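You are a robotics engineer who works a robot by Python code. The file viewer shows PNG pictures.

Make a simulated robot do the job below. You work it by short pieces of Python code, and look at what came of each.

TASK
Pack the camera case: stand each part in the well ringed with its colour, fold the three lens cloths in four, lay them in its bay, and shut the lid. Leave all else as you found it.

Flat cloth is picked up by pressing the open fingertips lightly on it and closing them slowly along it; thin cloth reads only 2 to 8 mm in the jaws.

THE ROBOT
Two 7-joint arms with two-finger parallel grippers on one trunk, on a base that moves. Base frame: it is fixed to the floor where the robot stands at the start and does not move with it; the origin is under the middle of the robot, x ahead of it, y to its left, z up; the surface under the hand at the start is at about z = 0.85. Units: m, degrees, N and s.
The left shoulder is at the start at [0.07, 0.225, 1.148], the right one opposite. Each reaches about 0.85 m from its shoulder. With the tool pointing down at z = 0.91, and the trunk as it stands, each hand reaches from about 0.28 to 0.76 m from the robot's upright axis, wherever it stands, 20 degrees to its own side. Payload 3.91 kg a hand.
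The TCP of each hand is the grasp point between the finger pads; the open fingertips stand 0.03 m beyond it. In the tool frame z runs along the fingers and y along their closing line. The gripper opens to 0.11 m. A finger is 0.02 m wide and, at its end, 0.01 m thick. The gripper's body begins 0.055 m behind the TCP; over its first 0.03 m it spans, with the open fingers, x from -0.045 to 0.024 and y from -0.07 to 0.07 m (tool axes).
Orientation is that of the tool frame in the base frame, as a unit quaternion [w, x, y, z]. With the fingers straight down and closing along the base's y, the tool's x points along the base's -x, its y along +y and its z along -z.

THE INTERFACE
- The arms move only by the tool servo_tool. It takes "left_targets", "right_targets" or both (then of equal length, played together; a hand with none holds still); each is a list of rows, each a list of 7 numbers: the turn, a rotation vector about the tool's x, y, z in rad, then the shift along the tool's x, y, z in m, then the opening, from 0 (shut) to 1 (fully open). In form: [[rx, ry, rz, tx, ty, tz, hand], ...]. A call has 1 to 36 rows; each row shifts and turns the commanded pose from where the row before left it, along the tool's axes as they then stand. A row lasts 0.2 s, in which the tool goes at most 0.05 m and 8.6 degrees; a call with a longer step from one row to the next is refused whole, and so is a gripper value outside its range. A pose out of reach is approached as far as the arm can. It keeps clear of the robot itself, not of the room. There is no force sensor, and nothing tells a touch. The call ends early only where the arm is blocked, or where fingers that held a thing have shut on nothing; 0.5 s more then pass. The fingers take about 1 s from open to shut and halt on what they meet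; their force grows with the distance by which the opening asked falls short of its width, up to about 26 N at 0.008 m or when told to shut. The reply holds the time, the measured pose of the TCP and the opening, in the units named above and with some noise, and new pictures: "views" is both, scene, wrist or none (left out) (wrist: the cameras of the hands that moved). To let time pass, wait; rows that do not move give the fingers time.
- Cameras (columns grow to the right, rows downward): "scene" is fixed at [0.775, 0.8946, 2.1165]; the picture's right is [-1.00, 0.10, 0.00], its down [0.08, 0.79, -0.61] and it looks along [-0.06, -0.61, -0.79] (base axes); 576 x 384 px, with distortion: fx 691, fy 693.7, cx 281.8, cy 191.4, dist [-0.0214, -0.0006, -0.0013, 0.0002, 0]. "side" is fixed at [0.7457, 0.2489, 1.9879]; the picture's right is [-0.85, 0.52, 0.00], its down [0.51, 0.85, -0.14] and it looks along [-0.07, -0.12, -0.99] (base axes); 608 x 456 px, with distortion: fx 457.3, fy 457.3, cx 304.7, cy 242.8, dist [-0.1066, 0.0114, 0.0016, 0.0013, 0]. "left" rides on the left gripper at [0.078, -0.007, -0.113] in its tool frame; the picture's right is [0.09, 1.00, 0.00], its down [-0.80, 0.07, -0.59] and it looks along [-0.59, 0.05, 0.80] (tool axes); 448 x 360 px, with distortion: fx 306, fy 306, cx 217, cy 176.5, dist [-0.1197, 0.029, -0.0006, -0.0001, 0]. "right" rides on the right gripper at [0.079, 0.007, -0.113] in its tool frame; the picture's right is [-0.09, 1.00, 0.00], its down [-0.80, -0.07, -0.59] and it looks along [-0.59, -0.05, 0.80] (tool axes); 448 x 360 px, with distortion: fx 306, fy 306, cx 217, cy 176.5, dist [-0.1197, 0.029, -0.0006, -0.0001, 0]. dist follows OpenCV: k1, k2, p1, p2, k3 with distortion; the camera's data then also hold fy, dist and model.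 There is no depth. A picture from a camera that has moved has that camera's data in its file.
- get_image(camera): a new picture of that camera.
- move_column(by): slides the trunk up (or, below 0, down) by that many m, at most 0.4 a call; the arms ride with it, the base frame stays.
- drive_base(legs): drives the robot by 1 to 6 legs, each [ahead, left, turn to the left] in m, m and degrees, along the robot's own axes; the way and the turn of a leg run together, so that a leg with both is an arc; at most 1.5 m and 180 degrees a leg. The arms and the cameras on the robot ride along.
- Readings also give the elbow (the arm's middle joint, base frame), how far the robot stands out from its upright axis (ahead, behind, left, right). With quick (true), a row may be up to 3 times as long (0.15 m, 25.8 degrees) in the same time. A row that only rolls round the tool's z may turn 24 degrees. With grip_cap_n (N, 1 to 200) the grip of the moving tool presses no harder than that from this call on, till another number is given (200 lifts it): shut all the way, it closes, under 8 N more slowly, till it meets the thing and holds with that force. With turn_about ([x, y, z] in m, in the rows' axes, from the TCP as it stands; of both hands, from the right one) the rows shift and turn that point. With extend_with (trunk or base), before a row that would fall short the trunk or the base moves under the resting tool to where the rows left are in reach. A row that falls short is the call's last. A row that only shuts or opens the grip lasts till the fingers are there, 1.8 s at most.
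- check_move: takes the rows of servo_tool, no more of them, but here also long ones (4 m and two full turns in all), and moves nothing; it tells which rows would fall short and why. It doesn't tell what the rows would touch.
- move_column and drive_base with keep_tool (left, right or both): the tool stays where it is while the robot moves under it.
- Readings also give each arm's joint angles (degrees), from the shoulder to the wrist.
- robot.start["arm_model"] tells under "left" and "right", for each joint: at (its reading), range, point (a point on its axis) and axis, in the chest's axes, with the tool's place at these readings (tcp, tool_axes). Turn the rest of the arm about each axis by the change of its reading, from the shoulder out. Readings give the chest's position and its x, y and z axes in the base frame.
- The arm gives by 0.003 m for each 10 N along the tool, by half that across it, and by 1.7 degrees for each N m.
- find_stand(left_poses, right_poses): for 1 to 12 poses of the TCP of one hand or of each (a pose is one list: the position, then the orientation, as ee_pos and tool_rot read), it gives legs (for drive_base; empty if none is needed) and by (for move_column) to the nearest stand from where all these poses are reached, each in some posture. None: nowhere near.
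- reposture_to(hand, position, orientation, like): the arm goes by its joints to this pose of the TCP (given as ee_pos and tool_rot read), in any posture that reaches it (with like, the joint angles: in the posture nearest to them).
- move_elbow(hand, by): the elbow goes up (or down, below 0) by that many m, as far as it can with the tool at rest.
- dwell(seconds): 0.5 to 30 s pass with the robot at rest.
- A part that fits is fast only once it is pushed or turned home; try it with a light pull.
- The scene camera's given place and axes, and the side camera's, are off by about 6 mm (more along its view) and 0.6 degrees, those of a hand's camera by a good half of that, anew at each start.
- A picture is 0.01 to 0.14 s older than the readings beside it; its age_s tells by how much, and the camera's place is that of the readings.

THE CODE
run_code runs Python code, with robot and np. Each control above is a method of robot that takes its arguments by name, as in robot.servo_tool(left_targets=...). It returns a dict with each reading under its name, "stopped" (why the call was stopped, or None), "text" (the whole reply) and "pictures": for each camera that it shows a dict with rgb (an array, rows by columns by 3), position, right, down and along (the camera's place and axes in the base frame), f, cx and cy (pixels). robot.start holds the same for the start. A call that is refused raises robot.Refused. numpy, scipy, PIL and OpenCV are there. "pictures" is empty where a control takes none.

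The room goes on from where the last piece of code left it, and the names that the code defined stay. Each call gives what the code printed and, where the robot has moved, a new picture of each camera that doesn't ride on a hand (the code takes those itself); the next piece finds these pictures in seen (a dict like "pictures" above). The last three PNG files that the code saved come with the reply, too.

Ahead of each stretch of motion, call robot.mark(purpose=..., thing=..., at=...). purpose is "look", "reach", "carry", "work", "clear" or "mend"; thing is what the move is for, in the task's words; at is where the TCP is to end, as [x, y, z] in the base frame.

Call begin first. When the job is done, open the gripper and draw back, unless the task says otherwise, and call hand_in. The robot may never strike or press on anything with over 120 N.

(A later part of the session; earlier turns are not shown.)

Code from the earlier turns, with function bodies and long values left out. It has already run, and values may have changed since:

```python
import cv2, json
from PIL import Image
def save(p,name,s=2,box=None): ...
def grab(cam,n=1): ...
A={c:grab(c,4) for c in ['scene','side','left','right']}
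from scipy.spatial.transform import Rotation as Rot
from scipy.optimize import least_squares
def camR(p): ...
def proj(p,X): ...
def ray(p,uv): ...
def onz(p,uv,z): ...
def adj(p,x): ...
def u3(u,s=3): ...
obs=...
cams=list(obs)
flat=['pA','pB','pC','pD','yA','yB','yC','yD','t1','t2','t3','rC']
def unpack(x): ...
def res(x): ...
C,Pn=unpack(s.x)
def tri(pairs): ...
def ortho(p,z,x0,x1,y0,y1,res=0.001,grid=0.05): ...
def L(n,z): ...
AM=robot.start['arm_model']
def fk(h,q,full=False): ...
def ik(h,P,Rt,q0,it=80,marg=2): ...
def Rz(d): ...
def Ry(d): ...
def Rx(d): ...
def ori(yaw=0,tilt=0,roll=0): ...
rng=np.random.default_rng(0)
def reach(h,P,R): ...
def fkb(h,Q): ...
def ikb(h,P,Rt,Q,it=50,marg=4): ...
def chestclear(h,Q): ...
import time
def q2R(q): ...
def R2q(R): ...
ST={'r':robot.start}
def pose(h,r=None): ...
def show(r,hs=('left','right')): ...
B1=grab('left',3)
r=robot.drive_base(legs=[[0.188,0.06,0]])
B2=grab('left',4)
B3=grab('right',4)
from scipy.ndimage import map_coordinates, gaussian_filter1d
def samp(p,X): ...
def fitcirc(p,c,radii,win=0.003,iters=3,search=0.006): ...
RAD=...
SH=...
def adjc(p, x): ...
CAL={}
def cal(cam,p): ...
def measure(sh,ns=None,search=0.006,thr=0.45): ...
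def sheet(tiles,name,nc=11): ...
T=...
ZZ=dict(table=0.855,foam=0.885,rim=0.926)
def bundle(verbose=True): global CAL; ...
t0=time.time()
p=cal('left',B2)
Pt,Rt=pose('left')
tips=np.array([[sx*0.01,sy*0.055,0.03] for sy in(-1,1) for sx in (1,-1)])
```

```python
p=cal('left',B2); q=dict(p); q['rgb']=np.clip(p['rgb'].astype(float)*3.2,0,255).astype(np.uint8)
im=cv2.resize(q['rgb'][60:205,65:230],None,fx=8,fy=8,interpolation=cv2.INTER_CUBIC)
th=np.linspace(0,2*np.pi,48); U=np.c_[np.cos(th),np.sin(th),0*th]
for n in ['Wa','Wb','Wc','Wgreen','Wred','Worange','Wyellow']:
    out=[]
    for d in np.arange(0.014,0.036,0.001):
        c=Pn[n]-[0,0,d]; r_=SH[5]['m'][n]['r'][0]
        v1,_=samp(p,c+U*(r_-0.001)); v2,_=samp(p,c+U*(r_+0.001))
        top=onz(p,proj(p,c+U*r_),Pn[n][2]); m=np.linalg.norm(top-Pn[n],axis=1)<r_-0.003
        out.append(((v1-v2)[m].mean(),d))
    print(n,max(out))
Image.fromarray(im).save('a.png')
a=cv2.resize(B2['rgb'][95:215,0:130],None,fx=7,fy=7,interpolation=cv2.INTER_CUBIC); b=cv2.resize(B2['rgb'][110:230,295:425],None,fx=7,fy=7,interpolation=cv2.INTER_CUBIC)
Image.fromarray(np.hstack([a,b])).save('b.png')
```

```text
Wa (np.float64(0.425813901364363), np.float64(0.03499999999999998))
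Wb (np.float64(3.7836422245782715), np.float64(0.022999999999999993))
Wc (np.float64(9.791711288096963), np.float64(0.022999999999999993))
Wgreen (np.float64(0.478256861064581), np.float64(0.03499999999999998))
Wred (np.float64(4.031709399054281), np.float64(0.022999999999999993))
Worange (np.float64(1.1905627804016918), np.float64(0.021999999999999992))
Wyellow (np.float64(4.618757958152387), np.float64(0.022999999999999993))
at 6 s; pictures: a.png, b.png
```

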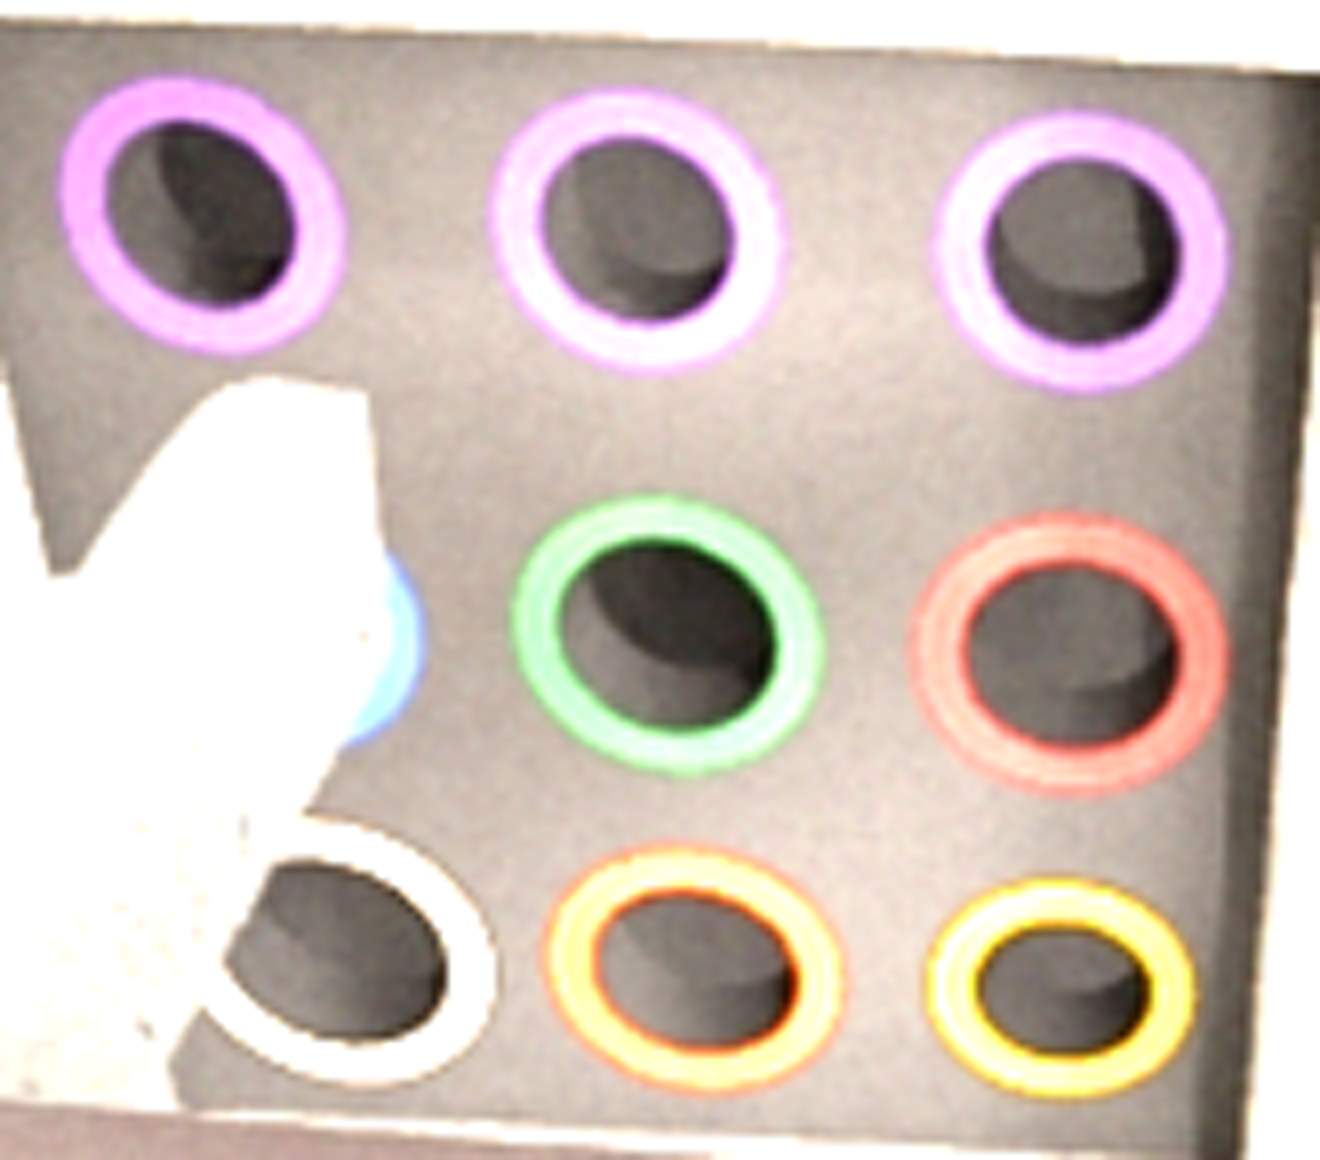

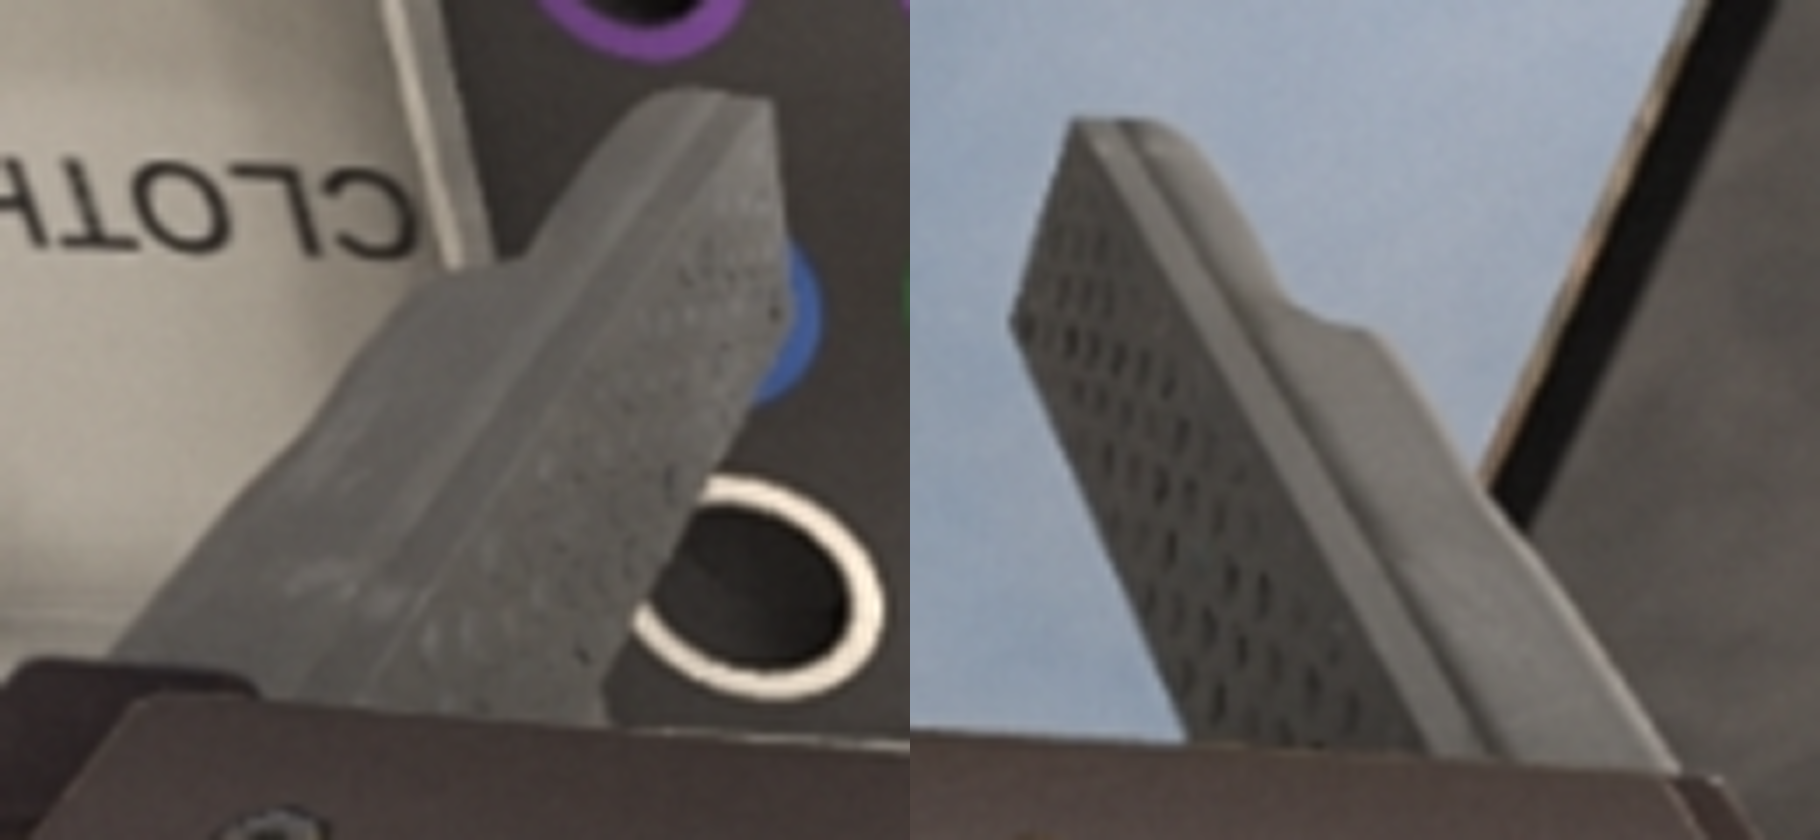

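```python
MOUNT={}
for h,sh in (('left',SH[2]),('right',SH[3])):
    Pt,Rt=pose(h,robot.start); p=sh['p']; m=dict(p); m['position']=Rt.T@(p['position']-Pt); m['right'],m['down'],m['along']=camR(p)@Rt; MOUNT[h]=m
TIPOBS={'left':np.array([[109.6,108.9],[112.8,141.7],[318.1,126.4],[308.9,155.3]]),'right':u3([[322,394],[352,484],[977,342],[966,433]])}
import inspect
def bundle(verbose=True):
    ns=sorted({n for sh in SH for n in list(sh.get('m',{}))+list(sh.get('pts',{}))}); nS=len(SH)
    o1=24; o2=o1+6*nS; o3=o2+3*len(ns)
    def res(x,det=False):
        Pq={n:x[o2+3*i:o2+3*i+3] for i,n in enumerate(ns)}; r=[]; D=[]
        for i,c in enumerate(cams):
            s=1 if c in('scene','side') else 0.55
            r+=list(x[6*i:6*i+3]/(np.array([.004,.004,.007])*s))+list(x[6*i+3:6*i+6]/(np.radians(0.4)*s))
            if c in TIPOBS: r+=list(((proj(adjc(MOUNT[c],x[6*i:6*i+6]),tips)-TIPOBS[c])/np.array([1.0,1.8])).ravel())
        for k,sh in enumerate(SH):
            i=cams.index(sh['cam']); d=x[o1+6*k:o1+6*k+6]; hand=sh['cam'] in('left','right')
            r+=list(d[:3]/(0.0005 if hand else 1e-5))+list(d[3:]/(np.radians(0.1) if hand else 1e-5))
            p=adjc(sh['p'],x[6*i:6*i+6]+d)
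            it=[(n,f['uv'],(0.15 if f['inl']>0.9 else 0.35)*(1 if np.linalg.norm(f['c']-p['position'])>0.3 else 2)) for n,f in sh.get('m',{}).items()]+[(n,u,0.5) for n,u in sh.get('pts',{}).items()]
            if it:
                e=proj(p,[Pq[a[0]] for a in it])-np.array([a[1] for a in it]); r+=list((e/np.array([a[2] for a in it])[:,None]).ravel()); D.append((k,sh['cam'],np.sqrt((e**2).mean()),d))
        for n in ns:
            if n in flat: r.append((Pq[n][2]-x[o3])/0.001)
            elif n[0]=='W': r.append((Pq[n][2]-x[o3+1])/0.0002)
            elif n[0]=='c': r.append((Pq[n][2]-x[o3+2])/0.0003)
        for a,b in (('p1','p2'),('p2','p3'),('red','blue'),('blue','green')): r.append((Pq[a][2]-Pq[b][2])/0.0003)
        return (D,Pq) if det else np.array(r)
    x0=np.r_[np.concatenate([CAL[c] for c in cams]),np.zeros(6*nS),np.concatenate([Pn[n] for n in ns]),list(ZZ.values())]
    s=least_squares(res,x0,loss='soft_l1',f_scale=2,x_scale=1e-3,max_nfev=30); D,Pq=res(s.x,True)
    for i,c in enumerate(cams): CAL[c]=s.x[6*i:6*i+6].copy()
    for n in ns: Pn[n]=Pq[n].copy()
    for i,k in enumerate(ZZ): ZZ[k]=float(s.x[o3+i])
    cov=np.linalg.inv(s.jac.T@s.jac); sd=np.sqrt(np.diag(cov))
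    print('cost',round(s.cost,1),{k:round(v,4) for k,v in ZZ.items()},sd[o3:])
    for c in (cams if verbose else ['left']): print(c,CAL[c][:3]*1000,np.degrees(CAL[c][3:]))
    for k,c,e,d in (D if verbose else D[-2:]): print(' shot',k,c,round(e,2),np.round(d[:3]*1000,1),np.round(np.degrees(d[3:]),2))
    if verbose:
        for i,n in enumerate(ns):
            if n in RAD or n[0]=='c': print(n,Pn[n],np.round(sd[o2+3*i:o2+3*i+3]*1000,1))
bundle()
m=cal('left',MOUNT['left'])
for u in [(1160,122),(1210,175),(1290,300),(1370,330),(1500,510),(1675,770)]:
    d=ray(m,[295+(u[0]-910+.5)/7-.5,110+(u[1]+.5)/7-.5])[0]; t=(0.01-m['position'][0])/d[0]; print(u,m['position']+d*t)
Image.fromarray(np.hstack([ortho(cal('left',B2),ZZ['rim'],0.62,0.93,0.26,0.55,0.0004,0.02),ortho(cal('side',A['side']),ZZ['rim'],0.62,0.93,0.26,0.55,0.0004,0.02)])).save('o.png')
```

```text
cost 25.1 {'table': 0.8494, 'foam': 0.8829, 'rim': 0.9215} [0.0016 0.0014 0.0015]
scene [ -1.5533   2.9889 -11.1338] [ 0.8055 -0.1913 -0.3132]
side [-1.0036  2.957   2.0278] [0.2035 0.2801 0.1532]
right [ 0.6527 -1.843   5.7608] [ 0.2976  0.0132 -0.1311]
left [ 2.0315  1.6437 -1.4744] [0.0161 0.0745 0.0818]
 shot 0 scene 0.17 [-0.  0. -0.] [ 0. -0. -0.]
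 shot 1 side 0.2 [-0.  0.  0.] [0. 0. 0.]
 shot 2 left 0.13 [-0.1  0.1 -0. ] [0.03 0.   0.  ]
 shot 3 right 0.12 [0.1 0.  0.2] [ 0.04 -0.02  0.04]
 shot 4 left 0.04 [ 0.1  0.  -0.1] [ 0.   -0.01  0.  ]
 shot 5 left 0.12 [-0.1 -0.2 -0. ] [-0.05  0.04  0.02]
 shot 6 right 0.16 [-0.1  0.  -0.1] [ 0.03  0.03 -0.06]
Wa [0.7009 0.3269 0.8829] [1.  0.7 1.4]
Wb [0.6988 0.3999 0.8829] [1.  0.7 1.4]
Wblue [0.7767 0.3291 0.8829] [1.1 0.8 1.4]
Wc [0.6968 0.4728 0.8829] [1.  0.8 1.4]
Wgreen [0.7747 0.402  0.8829] [1.1 0.8 1.4]
Worange [0.8505 0.4041 0.8829] [1.3 0.9 1.4]
Wred [0.7726 0.4749 0.8829] [1.1 0.9 1.4]
Wwhite [0.8526 0.3312 0.8829] [1.3 0.9 1.4]
Wyellow [0.8485 0.477  0.8829] [1.3 1.  1.4]
blue [0.5832 0.1403 0.8902] [1.  0.7 1.3]
cBL [0.8912 0.5189 0.9215] [1.7 1.6 1.6]
cBR [0.9064 0.0971 0.9215] [1.6 1.4 1.6]
cFL [0.6475 0.5135 0.9215] [1.3 1.1 1.6]
cFR [0.6599 0.0884 0.9215] [1.3 1.  1.5]
green [0.4807 0.1652 0.8902] [0.9 0.7 1.3]
orange [0.5106 0.3738 0.8994] [0.8 0.6 1.3]
p1 [ 0.6786 -0.0009  0.8908] [1.3 0.9 1.3]
p2 [0.6056 0.0534 0.8908] [1.1 0.8 1.3]
p3 [0.4258 0.3302 0.8907] [0.7 0.6 1.3]
red [ 0.7921 -0.0565  0.8902] [1.5 1.2 1.4]
white [0.5301 0.0362 0.9057] [1.  0.7 1.3]
yellow [0.5602 0.2967 0.8935] [0.8 0.6 1.3]
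(1160, 122) [0.01   0.0618 0.03  ]
(1210, 175) [0.01   0.0632 0.0219]
(1290, 300) [0.01   0.0631 0.0045]
(1370, 330) [0.01   0.0677 0.0014]
(1500, 510) [ 0.01    0.0683 -0.0181]
(1675, 770) [ 0.01    0.0685 -0.0401]
at 6 s; pictures: o.png
```

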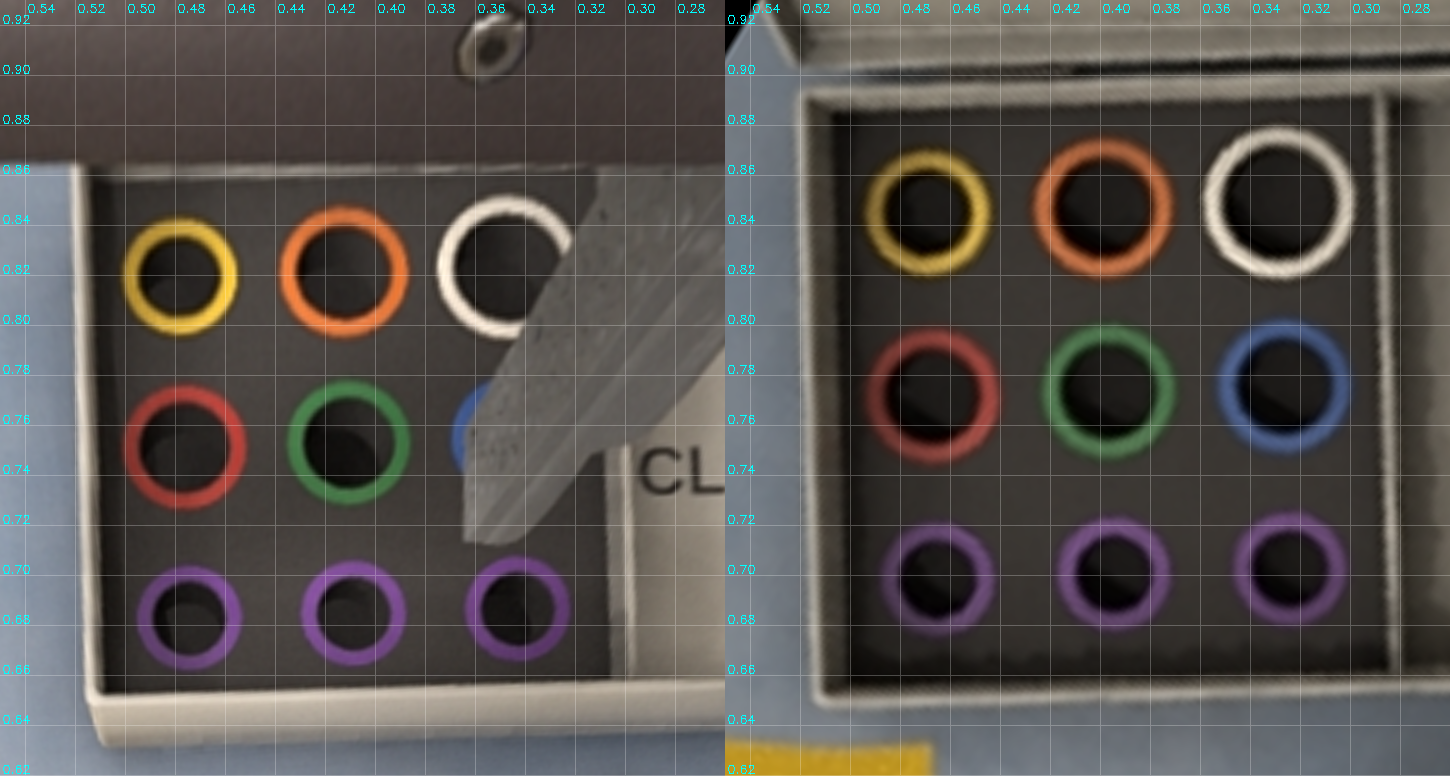

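```python
from scipy.spatial.transform import Slerp
CMD={h:[*pose(h),1.0] for h in ('left','right')}
def resync(h): CMD[h][0],CMD[h][1]=pose(h)
def dense(start,wps,rad=0.04,vmax=0.042):
    # wps: (pos,R,grip[,speed]) ; corners rounded ; returns samples and their cost in rows
    Ps=[np.array(start[0],float)]; Rs=[start[1]]; Gs=[start[2]]; Vs=[]
    for w in wps:
        Ps.append(Ps[-1] if w[0] is None else np.array(w[0],float)); Rs.append(Rs[-1] if w[1] is None else w[1]); Gs.append(Gs[-1] if w[2] is None else w[2]); Vs.append(w[3] if len(w)>3 else vmax)
    Ps=np.array(Ps); n=len(wps); Ln=np.linalg.norm(np.diff(Ps,axis=0),axis=1)
    u=np.linspace(0,n,n*200+1); P=np.stack([np.interp(u,np.arange(n+1),Ps[:,k]) for k in range(3)],1)
    for i in range(1,n):
        r_=min(rad,0.5*Ln[i-1],0.5*Ln[i])
        if r_<1e-4: continue
        a,b=i-r_/Ln[i-1],i+r_/Ln[i]; m=(u>=a)&(u<=b); s=np.where(u[m]<i,0.5*(u[m]-a)/(i-a),0.5+0.5*(u[m]-i)/(b-i))[:,None]
        A_=Ps[i]+(Ps[i-1]-Ps[i])*r_/Ln[i-1]; B_=Ps[i]+(Ps[i+1]-Ps[i])*r_/Ln[i]; P[m]=(1-s)**2*A_+2*s*(1-s)*Ps[i]+s*s*B_
    R=Slerp(np.arange(n+1),Rot.from_matrix(Rs))(u); G=np.interp(u,np.arange(n+1),Gs); V=np.array(Vs)[np.minimum(u[:-1].astype(int),n-1)]
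    c=np.max([np.linalg.norm(np.diff(P,axis=0),axis=1)/V,(R[:-1].inv()*R[1:]).magnitude()/np.radians(7.5),np.abs(np.diff(G))/0.25,np.full(len(V),1e-6)],0)
    return P,R,G,c
def ease(Ctot):
    N=int(np.ceil(Ctot+(1.0 if Ctot>1 else 0))); w=np.ones(max(N,1))
    if N>2: w[0]=w[-1]=0.5
    return np.cumsum(w)/w.sum()*Ctot
def torows(start,P,R,G):
    rows=[]; p,Rp=start[0],start[1]
    for a,b,g in zip(P,R,G):
        rows.append([*map(float,Rot.from_matrix(Rp.T@b).as_rotvec()),*map(float,Rp.T@(a-p)),float(np.clip(g,0,1))]); p,Rp=a,b
    return rows
def plan(W,start=None,**k):
    start=start or CMD; D={h:dense(start[h],w,**k) for h,w in W.items()}
    c=np.max([d[3] for d in D.values()],0); cum=np.r_[0,np.cumsum(c)]; s=np.interp(ease(cum[-1]),cum,np.arange(len(cum))); out={}
    for h,(P,R,G,_) in D.items():
        ii=np.arange(len(P)); out[h]=(np.stack([np.interp(s,ii,P[:,k]) for k in range(3)],1),Slerp(ii,R)(np.clip(s,0,len(P)-1)).as_matrix(),np.interp(s,ii,G))
    return out
def chk(left=None,right=None):
    # long rows through the waypoints, from the pose as it stands
    kw={}
    for h,w in (('left',left),('right',right)):
        if w:
            Ps,Rs,Gs=[],[],[]; p,R,g=CMD[h]
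            for a in w:
                p=p if a[0] is None else np.array(a[0],float); R=R if a[1] is None else a[1]; g=g if a[2] is None else a[2]; Ps.append(p); Rs.append(R); Gs.append(g)
            kw[h+'_targets']=torows(CMD[h],Ps,Rs,Gs)
    r=robot.check_move(**kw); print('check:',r['text']); return r
def go(left=None,right=None,rad=0.04,vmax=0.042,hold=0,quiet=False,**kw):
    W={h:w for h,w in (('left',left),('right',right)) if w}; pl=plan(W,rad=rad,vmax=vmax)
    rows={h:torows(CMD[h],*pl[h]) for h in W}
    for h in W: rows[h]+=[[0,0,0,0,0,0,rows[h][-1][6]]]*hold
    n=len(next(iter(rows.values())))
    for i in range(0,n,36):
        r=robot.servo_tool(**{h+'_targets':rows[h][i:i+36] for h in W},views='none',**kw); ST['r']=r
        if r['stopped']: break
    bad=bool(r['stopped'])
    for h in W:
        P,R,G=pl[h]; CMD[h]=[P[-1].copy(),R[-1].copy(),float(G[-1])]; p,Rm=pose(h); e=p-P[-1]; a=np.degrees(Rot.from_matrix(Rm@R[-1].T).as_rotvec())
        if not quiet or bad: print(' %s n=%d t=%.1f at'%(h,n,r['t']),p,'err mm',np.round(e*1000,1),'deg',np.round(a,1),'w',r[h+'_grip_width'],'q',r[h+'_joint angles'])
        if np.linalg.norm(e)>0.012: bad=True
    if bad:
        print('STOPPED/OFF:',r['stopped'],r['text'][:600])
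        for h in W: resync(h)
        raise RuntimeError('move fell short')
    return r
def grip(h,g,n=1,**kw):
    hs=[h] if isinstance(h,str) else h
    r=robot.servo_tool(**{x+'_targets':[[0,0,0,0,0,0,g]]*n for x in hs},views='none',**kw); ST['r']=r
    for x in hs: CMD[x][2]=g; print(' grip',x,r[x+'_grip_width'],pose(x)[0],r['stopped'])
    return r
DIA=dict(p1=.03,p2=.03,p3=.03,red=.038,green=.038,blue=.038,white=.044,orange=.038,yellow=.032)
WELL=dict(orange='Worange',yellow='Wyellow',white='Wwhite',red='Wred',green='Wgreen',blue='Wblue',p1='Wc',p2='Wb',p3='Wa')
# pick yaw, place yaw, tilt, depth of the tip below the part's top
JOB=dict(orange=(10,10,20,0.019),yellow=(10,30,20,0.014),white=(-20,0,20,0.022),red=(-20,30,18,0.012),green=(0,10,5,0.013),blue=(0,5,10,0.013),p1=(-15,35,8,0.013),p2=(-10,5,8,0.013),p3=(10,5,0,0.014))
def tcp_for(top,R,depth):
    # the part's axis crosses the pad halfway up the overlap
    z=R[:,2]; G=np.array(top)-[0,0,depth/2]; return G+z*(depth/2/-z[2])-z*0.03
def ow(w): return w/0.11
Z=np.array([0,0,1.0])
def poses(n):
    y0,y1,t,d=JOB[n]; R0,R1=ori(y0,t),ori(y1,t); hgt=Pn[n][2]-ZZ['table']
    return tcp_for(Pn[n],R0,d),R0,tcp_for(Pn[WELL[n]]+Z*(hgt-0.023),R1,d),R1
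for grp in (['orange','yellow','white'],['red','green','blue'],['p1','p2','p3']):
    w=[]
    for n in grp:
        a,R0,b,R1=poses(n); w+=[(a+Z*0.06,R0,0.6),(a,R0,0.6),(a+Z*0.11,R0,0.6),(b+Z*0.1,R1,0.6),(b,R1,0.6),(b+Z*0.08,R1,0.6)]
    chk(w)
```

```text
check: left hand would fall short: row 15 (row 15: joint 5, 7 at its end (1 is at the shoulder); short by 0.026 m and 1.0 degrees; another posture of the arm reaches the last pose; with extend_with the robot looks for a place from which the rows are in reach)
check: left hand would fall short: row 1, 2, 3, 4, 5, 6, 7, 8, 9, 10, 11, 12, 13, 14, 15, 16, 17, 18 (row 1: joint 1, 2 at its end (1 is at the shoulder); short by 0.299 m and 13.0 degrees; another posture of the arm reaches the last pose; with extend_with the robot looks for a place from which the rows are in reach)
check: left hand would fall short: row 1, 2, 3, 4, 5, 7, 8, 9, 10, 11, 15, 17, 18 (row 1: joint 1, 2 at its end (1 is at the shoulder); short by 0.227 m and 7.0 degrees; another posture of the arm reaches the last pose; with extend_with the robot looks for a place from which the rows are in reach)
at 6 s; pictures: scene, side
```

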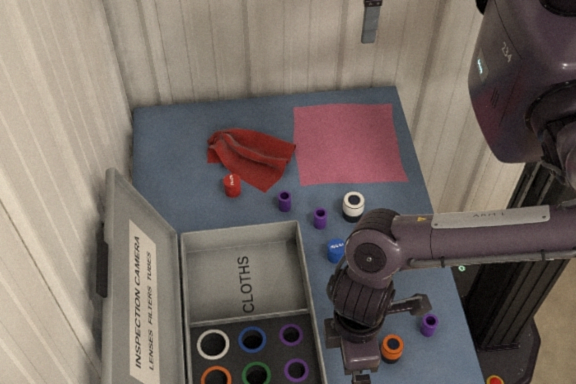

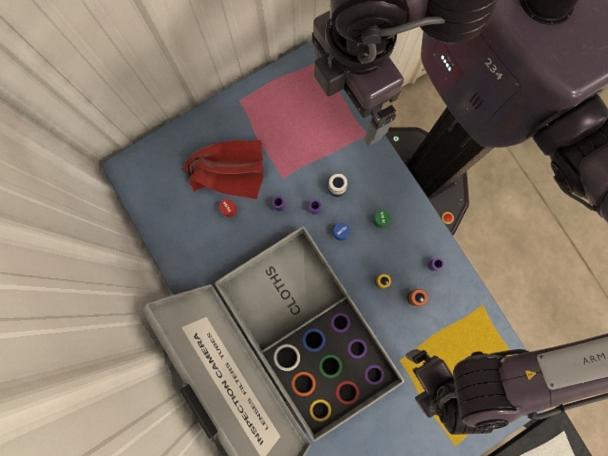

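```python
def tochest(P,R,r=None):
    r=r or ST['r']; Rc=np.array(r['chest axes']).T; return (np.array(P)-r['chest position'])@Rc,Rc.T@R
def margin(h,Q):
    rg=np.array(AM[h]['range']); return np.minimum(Q-rg[:,0],rg[:,1]-Q)
def sols(h,P,R,N=300,r=None):
    Pc,Rc=tochest(P,R,r); rg=np.array(AM[h]['range']); Q=rng.uniform(rg[:,0],rg[:,1],(N,7))
    Q,e=ikb(h,np.tile(Pc,(N,1)),np.tile(Rc,(N,1,1)),Q,60,marg=1); Q=Q[e<1e-3]; return Q
for n in JOB:
    a,R0,b,R1=poses(n)
    for nm,P,R in (('pick',a,R0),('lift',a+Z*0.09,R0),('place',b,R1)):
        Q=sols('left',P,R,150); Q=Q[(Q[:,1]<90)&(np.abs(Q[:,2])<100)]
        if len(Q)==0: print(n,nm,'none'); continue
        m=margin('left',Q).min(1); i=m.argmax(); print(n,nm,Q[i].round(),round(m[i]),'chest',chestclear('left',Q[i:i+1]).round(3))
```

```text
orange pick [-37.  24.  17. 127. -54. -60.  70.] 17 chest [0.149]
orange lift [-27.  17.  -5. 139.  79. -94. -53.] 5 chest [0.079]
orange place [ 33.  19.  -2.  57. -39. -66.  43.] 42 chest [0.277]
yellow pick [-10.  45. -18. 121. -61. -63. 108.] 23 chest [0.13]
yellow lift [ 69.  67. -92. 134. -73. -39. 161.] 10 chest [0.116]
yellow place [ 37.  25.  -6.  51. -37. -64.  61.] 47 chest [0.305]
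white pick [  3.  15. -66. 111.  47. -82.  -0.] 33 chest [0.022]
white lift [  4.  16. -55. 125.   3. -98.  35.] 17 chest [0.011]
white place [ 34.  15.  -6.  60. -43. -66.  43.] 38 chest [0.26]
red pick [ 52. -14. -51.  35. -42. -55.  70.] 9 chest [0.229]
red lift [ 71. -11. -73.  40. -69. -35. 107.] 12 chest [0.259]
red place [ 20.  20.  10.  73. -44. -75.  60.] 40 chest [0.258]
green pick [-25.   7. -17. 124. -40. -94.  58.] 20 chest [0.048]
green lift [ -21.   12.  -27.  137.   -6. -109.   35.] 6 chest [0.025]
green place [ 30.  10.  17.  64. -50. -89.  40.] 26 chest [0.255]
blue pick [ -7.  10. -29. 111.  -3. -92.  34.] 23 chest [0.047]
blue lift [  -3.    7.  -29.  122.   -1. -107.   30.] 8 chest [0.028]
blue place [ 25.   7.   8.  72. -51. -86.  46.] 29 chest [0.219]
p1 pick [ 72.   0. -99.  65. -68. -19. 138.] 16 chest [0.225]
p1 lift [  21.  -11.  -36.   87.    4. -103.   19.] 12 chest [0.108]
p1 place [ 12.   7.  18.  87.  12. -93.   4.] 22 chest [0.19]
p2 pick [  4.   2. -39.  98.   3. -94.  26.] 21 chest [0.052]
p2 lift [   8.   -1.  -38.  108.    1. -108.   27.] 7 chest [0.045]
p2 place [ 71.  57. -95.  86. -61. -13. 121.] 23 chest [0.305]
p3 pick [ -0.  73. -39. 130. -70. -38. 139.] 14 chest [0.114]
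p3 lift none
p3 place [  76.   44. -100.   79.  -69.   -7.  130.] 15 chest [0.292]
at 6 s; pictures: none, as the robot has not moved
```

```python
def toworld(p,r=None):
    r=r or ST['r']; return np.array(r['chest position'])+p@np.array(r['chest axes'])
JOB['orange']=(10,10,15,0.019); JOB['yellow']=(10,30,15,0.014); JOB['white']=(-20,0,15,0.022)
for n in ('orange','yellow','white'):
    a,R0,b,R1=poses(n)
    for P,R in ((b,R1),(b+Z*0.08,R1)):
        Q=sols('left',P,R,150); Q=Q[(Q[:,1]<90)&(np.abs(Q[:,2])<100)]; m=margin('left',Q).min(1); i=m.argmax(); print(n,Q[i].round(),round(m[i]))
a,R0,b,R1=poses('orange'); pre=a+Z*0.06
Q=sols('left',pre,R0,400); Q=Q[(Q[:,1]<90)&(np.abs(Q[:,2])<100)]; Q=Q[np.argsort(Q[:,1])]
for q in Q[::max(1,len(Q)//14)]: print(q.round(),margin('left',q[None]).min().round())
q0=np.array(ST['r']['left_joint angles']); qg=Q[np.argmin(np.abs(Q-[-15,50,-15,130,-60,-60,110]).sum(1))]; print(qg)
p,R,pts,_=fkb('left',q0+np.linspace(0,1,11)[:,None]*(qg-q0)); print(np.c_[toworld(p),toworld(p+R[:,:,2]*0.03)[:,2],toworld(pts[:,3])])
```

```text
orange [ 38.  17.   0.  51. -41. -70.  42.] 40
orange [ 41.  13.  11.  60. -52. -85.  46.] 30
yellow [ 40.  20.   2.  46. -30. -71.  47.] 43
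yellow [ 43.  21.   8.  53. -49. -82.  61.] 33
white [ 39.  13.  -5.  53. -46. -70.  43.] 36
white [ 41.   8.   9.  62. -55. -86.  44.] 29
[-25. -22.  27. 136. -18. -90.  -6.] 1.0
[-25. -22.  27. 136. -18. -90.  -6.] 1.0
[-29. -15.  18. 136.   5. -90. -19.] 8.0
[-30.  -7.  11. 136.  26. -90. -30.] 8.0
[-26.  13.  -3. 133.  72. -95. -51.] 11.0
[-25.  18.  -6. 132.  80. -97. -54.] 4.0
[-24.  20.  -7. 132.  83. -98. -55.] 1.0
[-24.  20.  -7. 132.  83. -98. -55.] 1.0
[-25.  57.   8. 132. -83. -44. 125.] 1.0
[-25.  61.   7. 133. -79. -43. 126.] 5.0
[-25.  79.  -2. 134. -65. -37. 132.] 10.0
[ 12.  88. -43. 134. -57. -34. 136.] 10.0
[ 25.  88. -56. 134. -56. -34. 136.] 10.0
[ 67.  89. -99. 135. -55. -34. 136.] 9.0
[ 57.  89. -89. 134. -55. -34. 136.] 10.0
[-24.5991  56.6166   8.6027 132.1342 -83.     -44.6329 125.1927]
[[0.6272 0.4883 1.1547 1.1247 0.3492 0.5246 1.5082]
 [0.6101 0.4928 1.1228 1.0928 0.338  0.5451 1.4798]
 [0.593  0.4923 1.0925 1.0625 0.3257 0.5617 1.4493]
 [0.5764 0.4872 1.0647 1.0347 0.3125 0.5742 1.4173]
 [0.5608 0.478  1.0397 1.0097 0.2985 0.5824 1.3842]
 [0.5467 0.4653 1.018  0.9881 0.2839 0.5861 1.3505]
 [0.5343 0.4496 1.0001 0.9702 0.2691 0.5854 1.3168]
 [0.5239 0.4318 0.986  0.9563 0.2541 0.5801 1.2836]
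 [0.5157 0.4126 0.9762 0.9466 0.2393 0.5704 1.2513]
 [0.5096 0.3926 0.9706 0.9413 0.2248 0.5565 1.2204]
 [0.5055 0.3729 0.9694 0.9404 0.2109 0.5385 1.1914]]
at 6 s; pictures: none, as the robot has not moved
```

```python
def seq(n,lift=0.075):
    a,R0,b,R1=poses(n); return [(a+Z*0.05,R0,0.6),(a,R0,0.6),(a+Z*lift,R0,0.6),(b+Z*0.075,R1,0.6),(b,R1,0.6),(b+Z*0.06,R1,0.6)]
JOB['white']=(-35,0,15,0.022); JOB['red']=(-30,30,18,0.012); JOB['p1']=(-25,35,8,0.013); JOB['p2']=(-25,5,8,0.013); JOB['blue']=(-20,5,10,0.013); JOB['green']=(-20,10,5,0.013); JOB['p3']=(-10,5,0,0.014)
for grp in (['orange','yellow','white'],['orange','red','green'],['orange','blue','p1'],['orange','p2','p3']):
    print(grp); chk(sum([seq(n) for n in grp],[]))
```

```text
['orange', 'yellow', 'white']
check: left hand would fall short: row 4, 5, 6, 7, 8, 10, 11, 12, 13, 14, 15, 16, 17, 18 (row 4: joint 1, 2 at its end (1 is at the shoulder); short by 0.057 m and 0.0 degrees; another posture of the arm reaches the last pose; with extend_with the robot looks for a place from which the rows are in reach)
['orange', 'red', 'green']
check: left hand would fall short: row 4, 5, 6, 7, 8, 9, 10, 11, 12, 13, 14, 15, 16, 17, 18 (row 4: joint 1, 2 at its end (1 is at the shoulder); short by 0.057 m and 0.0 degrees; another posture of the arm reaches the last pose; with extend_with the robot looks for a place from which the rows are in reach)
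['orange', 'blue', 'p1']
check: left hand would fall short: row 4, 5, 6, 7, 8, 9, 10, 11, 12, 13, 14, 15, 16, 17 (row 4: joint 1, 2 at its end (1 is at the shoulder); short by 0.057 m and 0.0 degrees; another posture of the arm reaches the last pose; with extend_with the robot looks for a place from which the rows are in reach)
['orange', 'p2', 'p3']
check: left hand would fall short: row 4, 5, 6, 7, 8, 9, 10, 11, 17, 18 (row 4: joint 1, 2 at its end (1 is at the shoulder); short by 0.057 m and 0.0 degrees; another posture of the arm reaches the last pose; with extend_with the robot looks for a place from which the rows are in reach)
at 6 s; pictures: scene, side
```

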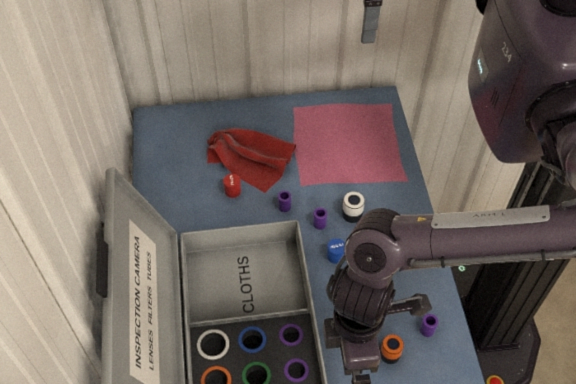

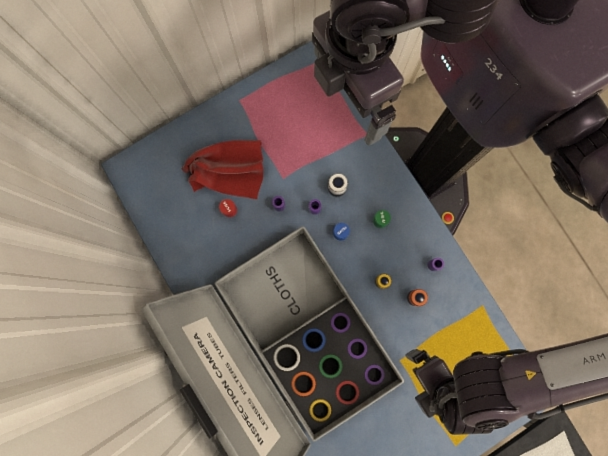

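```python
def track(h,q,pl,r=None,gain=0.15):
    P,R,G=pl; rg=np.array(AM[h]['range']); out=[]; q=np.array(q,float)
    for p_,R_ in zip(P,R):
        Pc,Rc=tochest(p_,R_,r)
        for k in range(2):
            mid=rg.mean(1); hw=(rg[:,1]-rg[:,0])/2; q=q-gain*20*np.sign(q-mid)*(np.abs(q-mid)/hw)**5
            q,e=ik(h,Pc,Rc,q,25,marg=1)
        out.append(np.r_[q,e])
    return np.array(out)
order=['yellow','orange','white','red','green','blue','p1','p2','p3']
a,R0,b,R1=poses('yellow'); pre=a+Z*0.06
Q=sols('left',pre,R0,400); Q=Q[(Q[:,1]<90)&(np.abs(Q[:,2])<110)]; Q=Q[np.argsort(Q[:,6])]
cand=Q[np.linspace(0,len(Q)-1,9).astype(int)]
pl=plan({'left':sum([seq(n) for n in order],[])},start={'left':[pre,R0,0.6]},vmax=0.025)['left']
for q in cand:
    o=track('left',q,pl); print(q.round(),'worst',o[:,7].max().round(4),'n bad',(o[:,7]>2e-3).sum(),'min margin',margin('left',o[:,:7]).min(0).round(),'max step',np.abs(np.diff(o[:,:7],axis=0)).max().round(),'chest',chestclear('left',o[:,:7]).min().round(3),'end',o[-1,:7].round())
```

```text
[  -6.   33.  -35.  126.   83. -101.  -28.] worst 0.0022 n bad 1 min margin [ 24.   1.  88.   2.   3.   1. 116.] max step 12.0 chest 0.007 end [  15.    2.    4.   95.    3. -110.   -2.]
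[-13.  26. -25. 128.  66. -97. -22.] worst 0.0022 n bad 1 min margin [ 24.   1.  88.   2.  18.   1. 119.] max step 12.0 chest 0.007 end [  15.    2.    4.   95.    3. -110.   -2.]
[-24.   7.  -4. 131.  11. -92.   7.] worst 0.0022 n bad 1 min margin [ 24.   2. 100.   2.  57.   1. 137.] max step 13.0 chest 0.002 end [  15.    2.    4.   95.    3. -110.   -2.]
[-18. -13.  16. 129. -52. -95.  41.] worst 0.0022 n bad 1 min margin [ 24.   1. 106.   2.  33.   1. 123.] max step 14.0 chest -0.003 end [  15.    2.    4.   95.    3. -110.   -2.]
[-11. -22.  26. 127. -74. -99.  51.] worst 0.0022 n bad 1 min margin [ 24.   1. 105.   2.  12.   1. 109.] max step 16.0 chest -0.003 end [  15.    2.    4.   95.    3. -110.   -2.]
[ 33.  62. -54. 126. -83. -42. 152.] worst 0.0003 n bad 0 min margin [87.  9. 41.  4.  1. 69. 14.] max step 11.0 chest 0.056 end [ 81.  47. -96.  85. -77.  -5. 133.]
[ 33.  62. -54. 126. -83. -42. 152.] worst 0.0003 n bad 0 min margin [87.  9. 41.  4.  1. 69. 14.] max step 11.0 chest 0.056 end [ 81.  47. -96.  85. -77.  -5. 133.]
[ 41.  64. -64. 127. -79. -40. 153.] worst 0.0003 n bad 0 min margin [87.  9. 41.  4.  1. 71. 14.] max step 12.0 chest 0.056 end [ 81.  47. -96.  85. -77.  -5. 133.]
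[  81.   64. -108.  128.  -65.  -34.  159.] worst 0.0003 n bad 0 min margin [87.  9. 38.  4.  1. 75. 14.] max step 11.0 chest 0.056 end [ 81.  47. -96.  85. -77.  -5. 133.]
at 6 s; pictures: none, as the robot has not moved
```

```python
JOB['yellow']=(0,30,15,0.014); a,R0,b,R1=poses('yellow'); pre=a+Z*0.065
Q=sols('left',pre,R0,500); qg=Q[np.argmin(np.abs(Q-[62,64,-86,128,-70,-37,147]).sum(1))]; print(qg)
q0=np.array(ST['r']['left_joint angles'])
p,R,pts,_=fkb('left',q0+np.linspace(0,1,11)[:,None]*(qg-q0)); pth=np.c_[toworld(p),toworld(p+R[:,:,2]*0.03)[:,2],toworld(pts[:,3])]; print(pth)
```

```text
[ 62.348   68.7645 -86.9667 128.5366 -68.0071 -34.2366 142.6066]
[[0.6272 0.4883 1.1547 1.1247 0.3492 0.5246 1.5082]
 [0.6011 0.5241 1.1366 1.1067 0.318  0.5436 1.4924]
 [0.5763 0.5418 1.1103 1.0803 0.2928 0.5593 1.4695]
 [0.5566 0.5417 1.079  1.049  0.2752 0.5716 1.4416]
 [0.5438 0.5258 1.0467 1.0168 0.2661 0.5803 1.4107]
 [0.5381 0.4971 1.0175 0.9876 0.2661 0.5853 1.3792]
 [0.538  0.4593 0.9942 0.9643 0.2749 0.5867 1.3496]
 [0.5415 0.4165 0.9784 0.9486 0.2916 0.5845 1.3241]
 [0.5463 0.3727 0.9703 0.9407 0.3149 0.579  1.3046]
 [0.5509 0.3318 0.9692 0.9398 0.3431 0.5702 1.2926]
 [0.5543 0.2967 0.9734 0.9444 0.3741 0.5586 1.289 ]]
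at 6 s; pictures: none, as the robot has not moved
```

```python
robot.mark(purpose='reach',thing='yellow lens',at=a.tolist())
r=robot.reposture_to(hand='left',position=pre.tolist(),orientation=R2q(R0),like=qg.tolist()); show(r,['left'])
CMD['left']=[pre.copy(),R0.copy(),1.0]
def shot(h,ns,n=3,thr=0.6,name=None,search=0.004):
    sh=dict(cam=h,p=grab(h,n)); T=measure(sh,ns,search=search,thr=thr)
    if sh['m']: SH.append(sh)
    if name: save(sh['p'],name,2)
    return sh,T
sh,T=shot('left',['yellow','orange','blue','green','p2','p3'],name='left.png'); bundle()
for grp in (['yellow','orange','white'],['red','green','blue'],['p1','p2','p3']):
    print(grp); chk(sum([seq(n) for n in grp],[]))
```

```text
t 9.9 stopped None base [0.1887, 0.0596, 0.0] chest z 1.3475
  left [0.5541, 0.2966, 0.9737] [0.128, -0.001, 0.992, -0.003] w 0.1099 [60.2, 68.9, -84.2, 128.6, -68.7, -34.0, 142.4] elbow [0.368, 0.557, 1.287]
left yellow [1.5 0.3 0. ] [10.5 16.2] 0.98
left orange [1.2 0.8 0. ] [12.5 19.1] 0.7
cost 25.9 {'table': 0.8502, 'foam': 0.8838, 'rim': 0.9222} [0.0015 0.0012 0.0014]
scene [ -1.3176   2.4394 -10.7725] [ 0.8223 -0.1763 -0.3065]
side [-0.8809  2.8626  2.1011] [0.2212 0.287  0.1681]
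right [ 0.5862 -1.85    5.7332] [ 0.3333 -0.0163 -0.1356]
left [ 2.0171  1.4138 -1.6961] [0.0823 0.0712 0.1155]
 shot 0 scene 0.17 [-0.  0. -0.] [ 0. -0. -0.]
 shot 1 side 0.2 [-0.  0.  0.] [0. 0. 0.]
 shot 2 left 0.13 [-0.1  0.2 -0. ] [0.05 0.01 0.01]
 shot 3 right 0.13 [0.1 0.1 0.2] [ 0.05 -0.04  0.04]
 shot 4 left 0.04 [ 0.1  0.1 -0.1] [ 0.02 -0.01  0.  ]
 shot 5 left 0.12 [-0.1 -0.1 -0.1] [-0.04  0.04  0.01]
 shot 6 right 0.15 [-0.1  0.  -0.1] [ 0.03  0.03 -0.06]
 shot 7 left 0.06 [-0.1 -0.3 -0.1] [-0.04  0.    0.01]
Wa [0.701  0.327  0.8838] [0.9 0.6 1.2]
Wb [0.6989 0.3999 0.8838] [0.9 0.6 1.2]
Wblue [0.7768 0.3293 0.8838] [1.1 0.7 1.2]
Wc [0.6969 0.4729 0.8838] [1.  0.7 1.2]
Wgreen [0.7748 0.4021 0.8838] [1.1 0.7 1.2]
Worange [0.8505 0.4042 0.8838] [1.2 0.8 1.2]
Wred [0.7726 0.475  0.8838] [1.1 0.8 1.2]
Wwhite [0.8526 0.3314 0.8838] [1.2 0.8 1.2]
Wyellow [0.8485 0.4771 0.8838] [1.2 0.9 1.2]
blue [0.5834 0.1406 0.891 ] [0.9 0.6 1.2]
cBL [0.8911 0.5189 0.9222] [1.7 1.5 1.4]
cBR [0.9064 0.0975 0.9222] [1.5 1.4 1.4]
cFL [0.6476 0.5135 0.9222] [1.3 1.  1.4]
cFR [0.6601 0.0887 0.9222] [1.2 0.9 1.4]
green [0.481  0.1655 0.8909] [0.8 0.6 1.2]
orange [0.5108 0.3738 0.9001] [0.7 0.5 1.1]
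p1 [ 0.6788 -0.0005  0.8915] [1.2 0.8 1.1]
p2 [0.6059 0.0537 0.8915] [1.  0.7 1.1]
p3 [0.4261 0.3303 0.8915] [0.7 0.5 1.1]
red [ 0.7922 -0.056   0.891 ] [1.4 1.1 1.2]
white [0.5304 0.0365 0.9064] [0.9 0.6 1.1]
yellow [0.5604 0.2968 0.8943] [0.8 0.5 1.1]
['yellow', 'orange', 'white']
check: every row is in reach
['red', 'green', 'blue']
check: every row is in reach
['p1', 'p2', 'p3']
check: every row is in reach
at 10 s; pictures: scene, side, left.png
```

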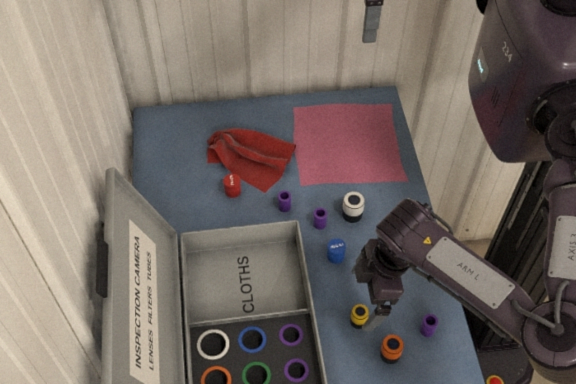

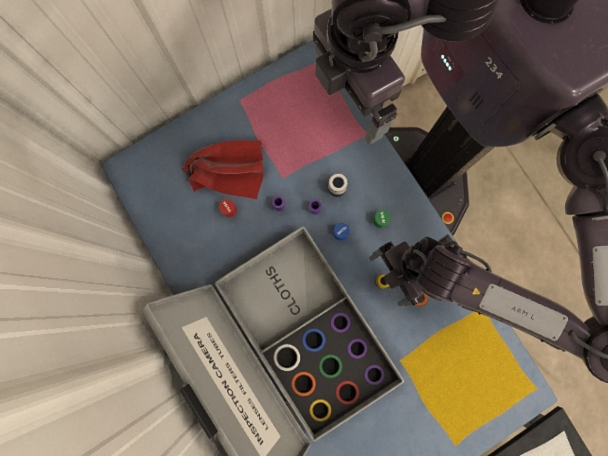

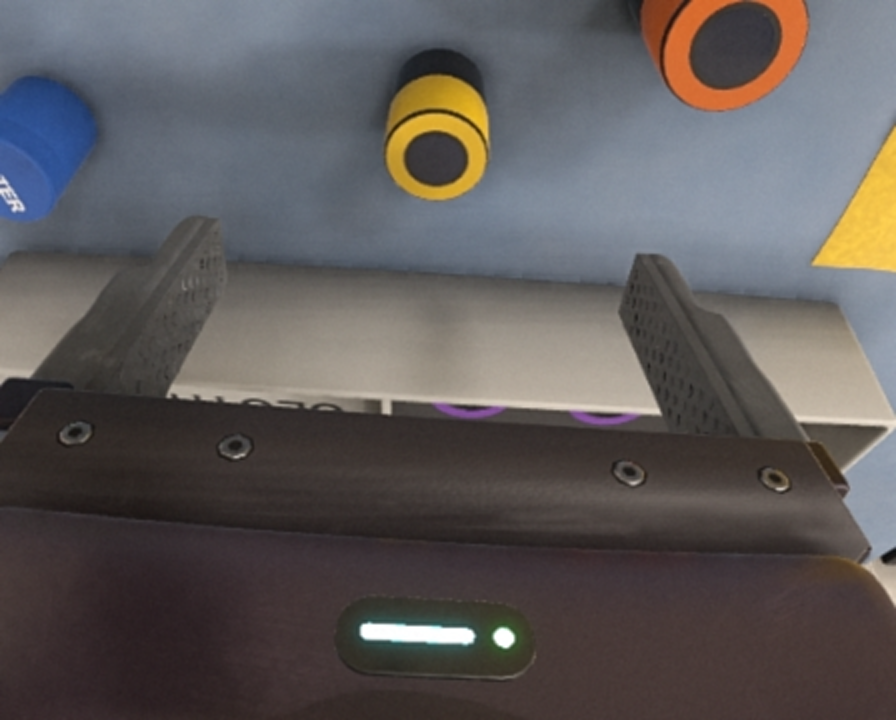

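```python
HELD={}
def take(n):
    a,R0,b,R1=poses(n)
    go(left=[(a+Z*0.015,R0,ow(DIA[n]+0.022),0.025),(a,R0,None,0.012)])
    r=grip('left',0.0)
    assert abs(r['left_grip_width']-DIA[n])<0.005, 'grip width off'
    P,R=pose('left'); p=cal('left',grab('left',3)); f=fitcirc(p,Pn[n],RAD[n],search=0.003,win=0.002)
    print(' top seen off by',np.round((f['c']-Pn[n])*1000,1),np.round(f['r']*1000,1),round(f['inl'],2))
    HELD[n]=dict(top=R.T@(f['c']-P),up=R.T@Z); print(' top in tool',HELD[n]['top'])
def inhand(n,p):
    # refit the top circle in the tool frame
    m=cal('left',MOUNT['left']); m['rgb']=p['rgb']; Rr=ori(0,JOB[n][2]); v=dict(m); v['position']=Rr@m['position']; v['right'],v['down'],v['along']=camR(m)@Rr.T
    c=Rr@HELD[n]['top']; f=fitcirc(v,c,RAD[n],search=0.003,win=0.002); print(' in hand moved',np.round((f['c']-c)*1000,1),np.round(f['r']*1000,1),round(f['inl'],2))
def target(n,dz):
    # TCP for the part's foot dz above the foam, centred on its well
    R1=ori(JOB[n][1],JOB[n][2]); hgt=Pn[n][2]-ZZ['table']; top=Pn[WELL[n]]+Z*(hgt+dz); return top-R1@HELD[n]['top'],R1
def carry(n,via=None,hov=0.012):
    a=CMD['left'][0]; b,R1=target(n,hov); hgt=Pn[n][2]-ZZ['table']; zt=a[2]+(ZZ['rim']+0.022-ZZ['table'])
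    robot.mark(purpose='carry',thing=NAME[n],at=target(n,-0.022)[0].tolist())
    d=b-a; d[2]=0; d/=np.linalg.norm(d)
    w=[(np.r_[a[:2]+d[:2]*0.02,zt],None,None,0.035)]+(via or [])+[(np.r_[b[:2],zt],R1,None),(b,R1,None,0.025)]
    go(left=w,rad=0.035)
NAME=dict(orange='orange lens',yellow='yellow lens',white='white lens',red='red filter',green='green filter',blue='blue filter',p1='purple tube',p2='purple tube',p3='purple tube')
take('yellow'); carry('yellow')
WN=[n for n in RAD if n[0]=='W']
sh,T=shot('left',WN,name='left.png',thr=0.45); inhand('yellow',sh['p']); sheet(T,'t.png',5)
```

```text
left n=5 t=11.4 at [0.5547 0.2964 0.9093] err mm [ 0.1 -0.4  0. ] deg [ 0.1 -0.1  0. ] w 0.0536 q [52.5, 66.1, -88.2, 120.5, -54.7, -39.7, 131.1]
 grip left 0.0329 [0.5544 0.2966 0.9095] None
 top seen off by [ 0.8 -0.4  0. ] [10.5 16. ] 0.74
 top in tool [-0.0027 -0.0002  0.0165]
 left n=13 t=16.1 at [0.8424 0.4733 0.9546] err mm [-0.  -0.5 -0.5] deg [-0.   0.1  0. ] w 0.0329 q [72.2, 36.7, -80.3, 39.1, -64.7, -15.5, 117.7]
left Worange [1.2 2.3 0. ] [21.8 28.1] 0.69
left Wyellow [1.  2.6 0. ] [18.9 25.2] 0.65
 in hand moved [-0.3  0.   0. ] [10.5 16.1] 0.7
at 16 s; pictures: scene, side, left.png, t.png
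```

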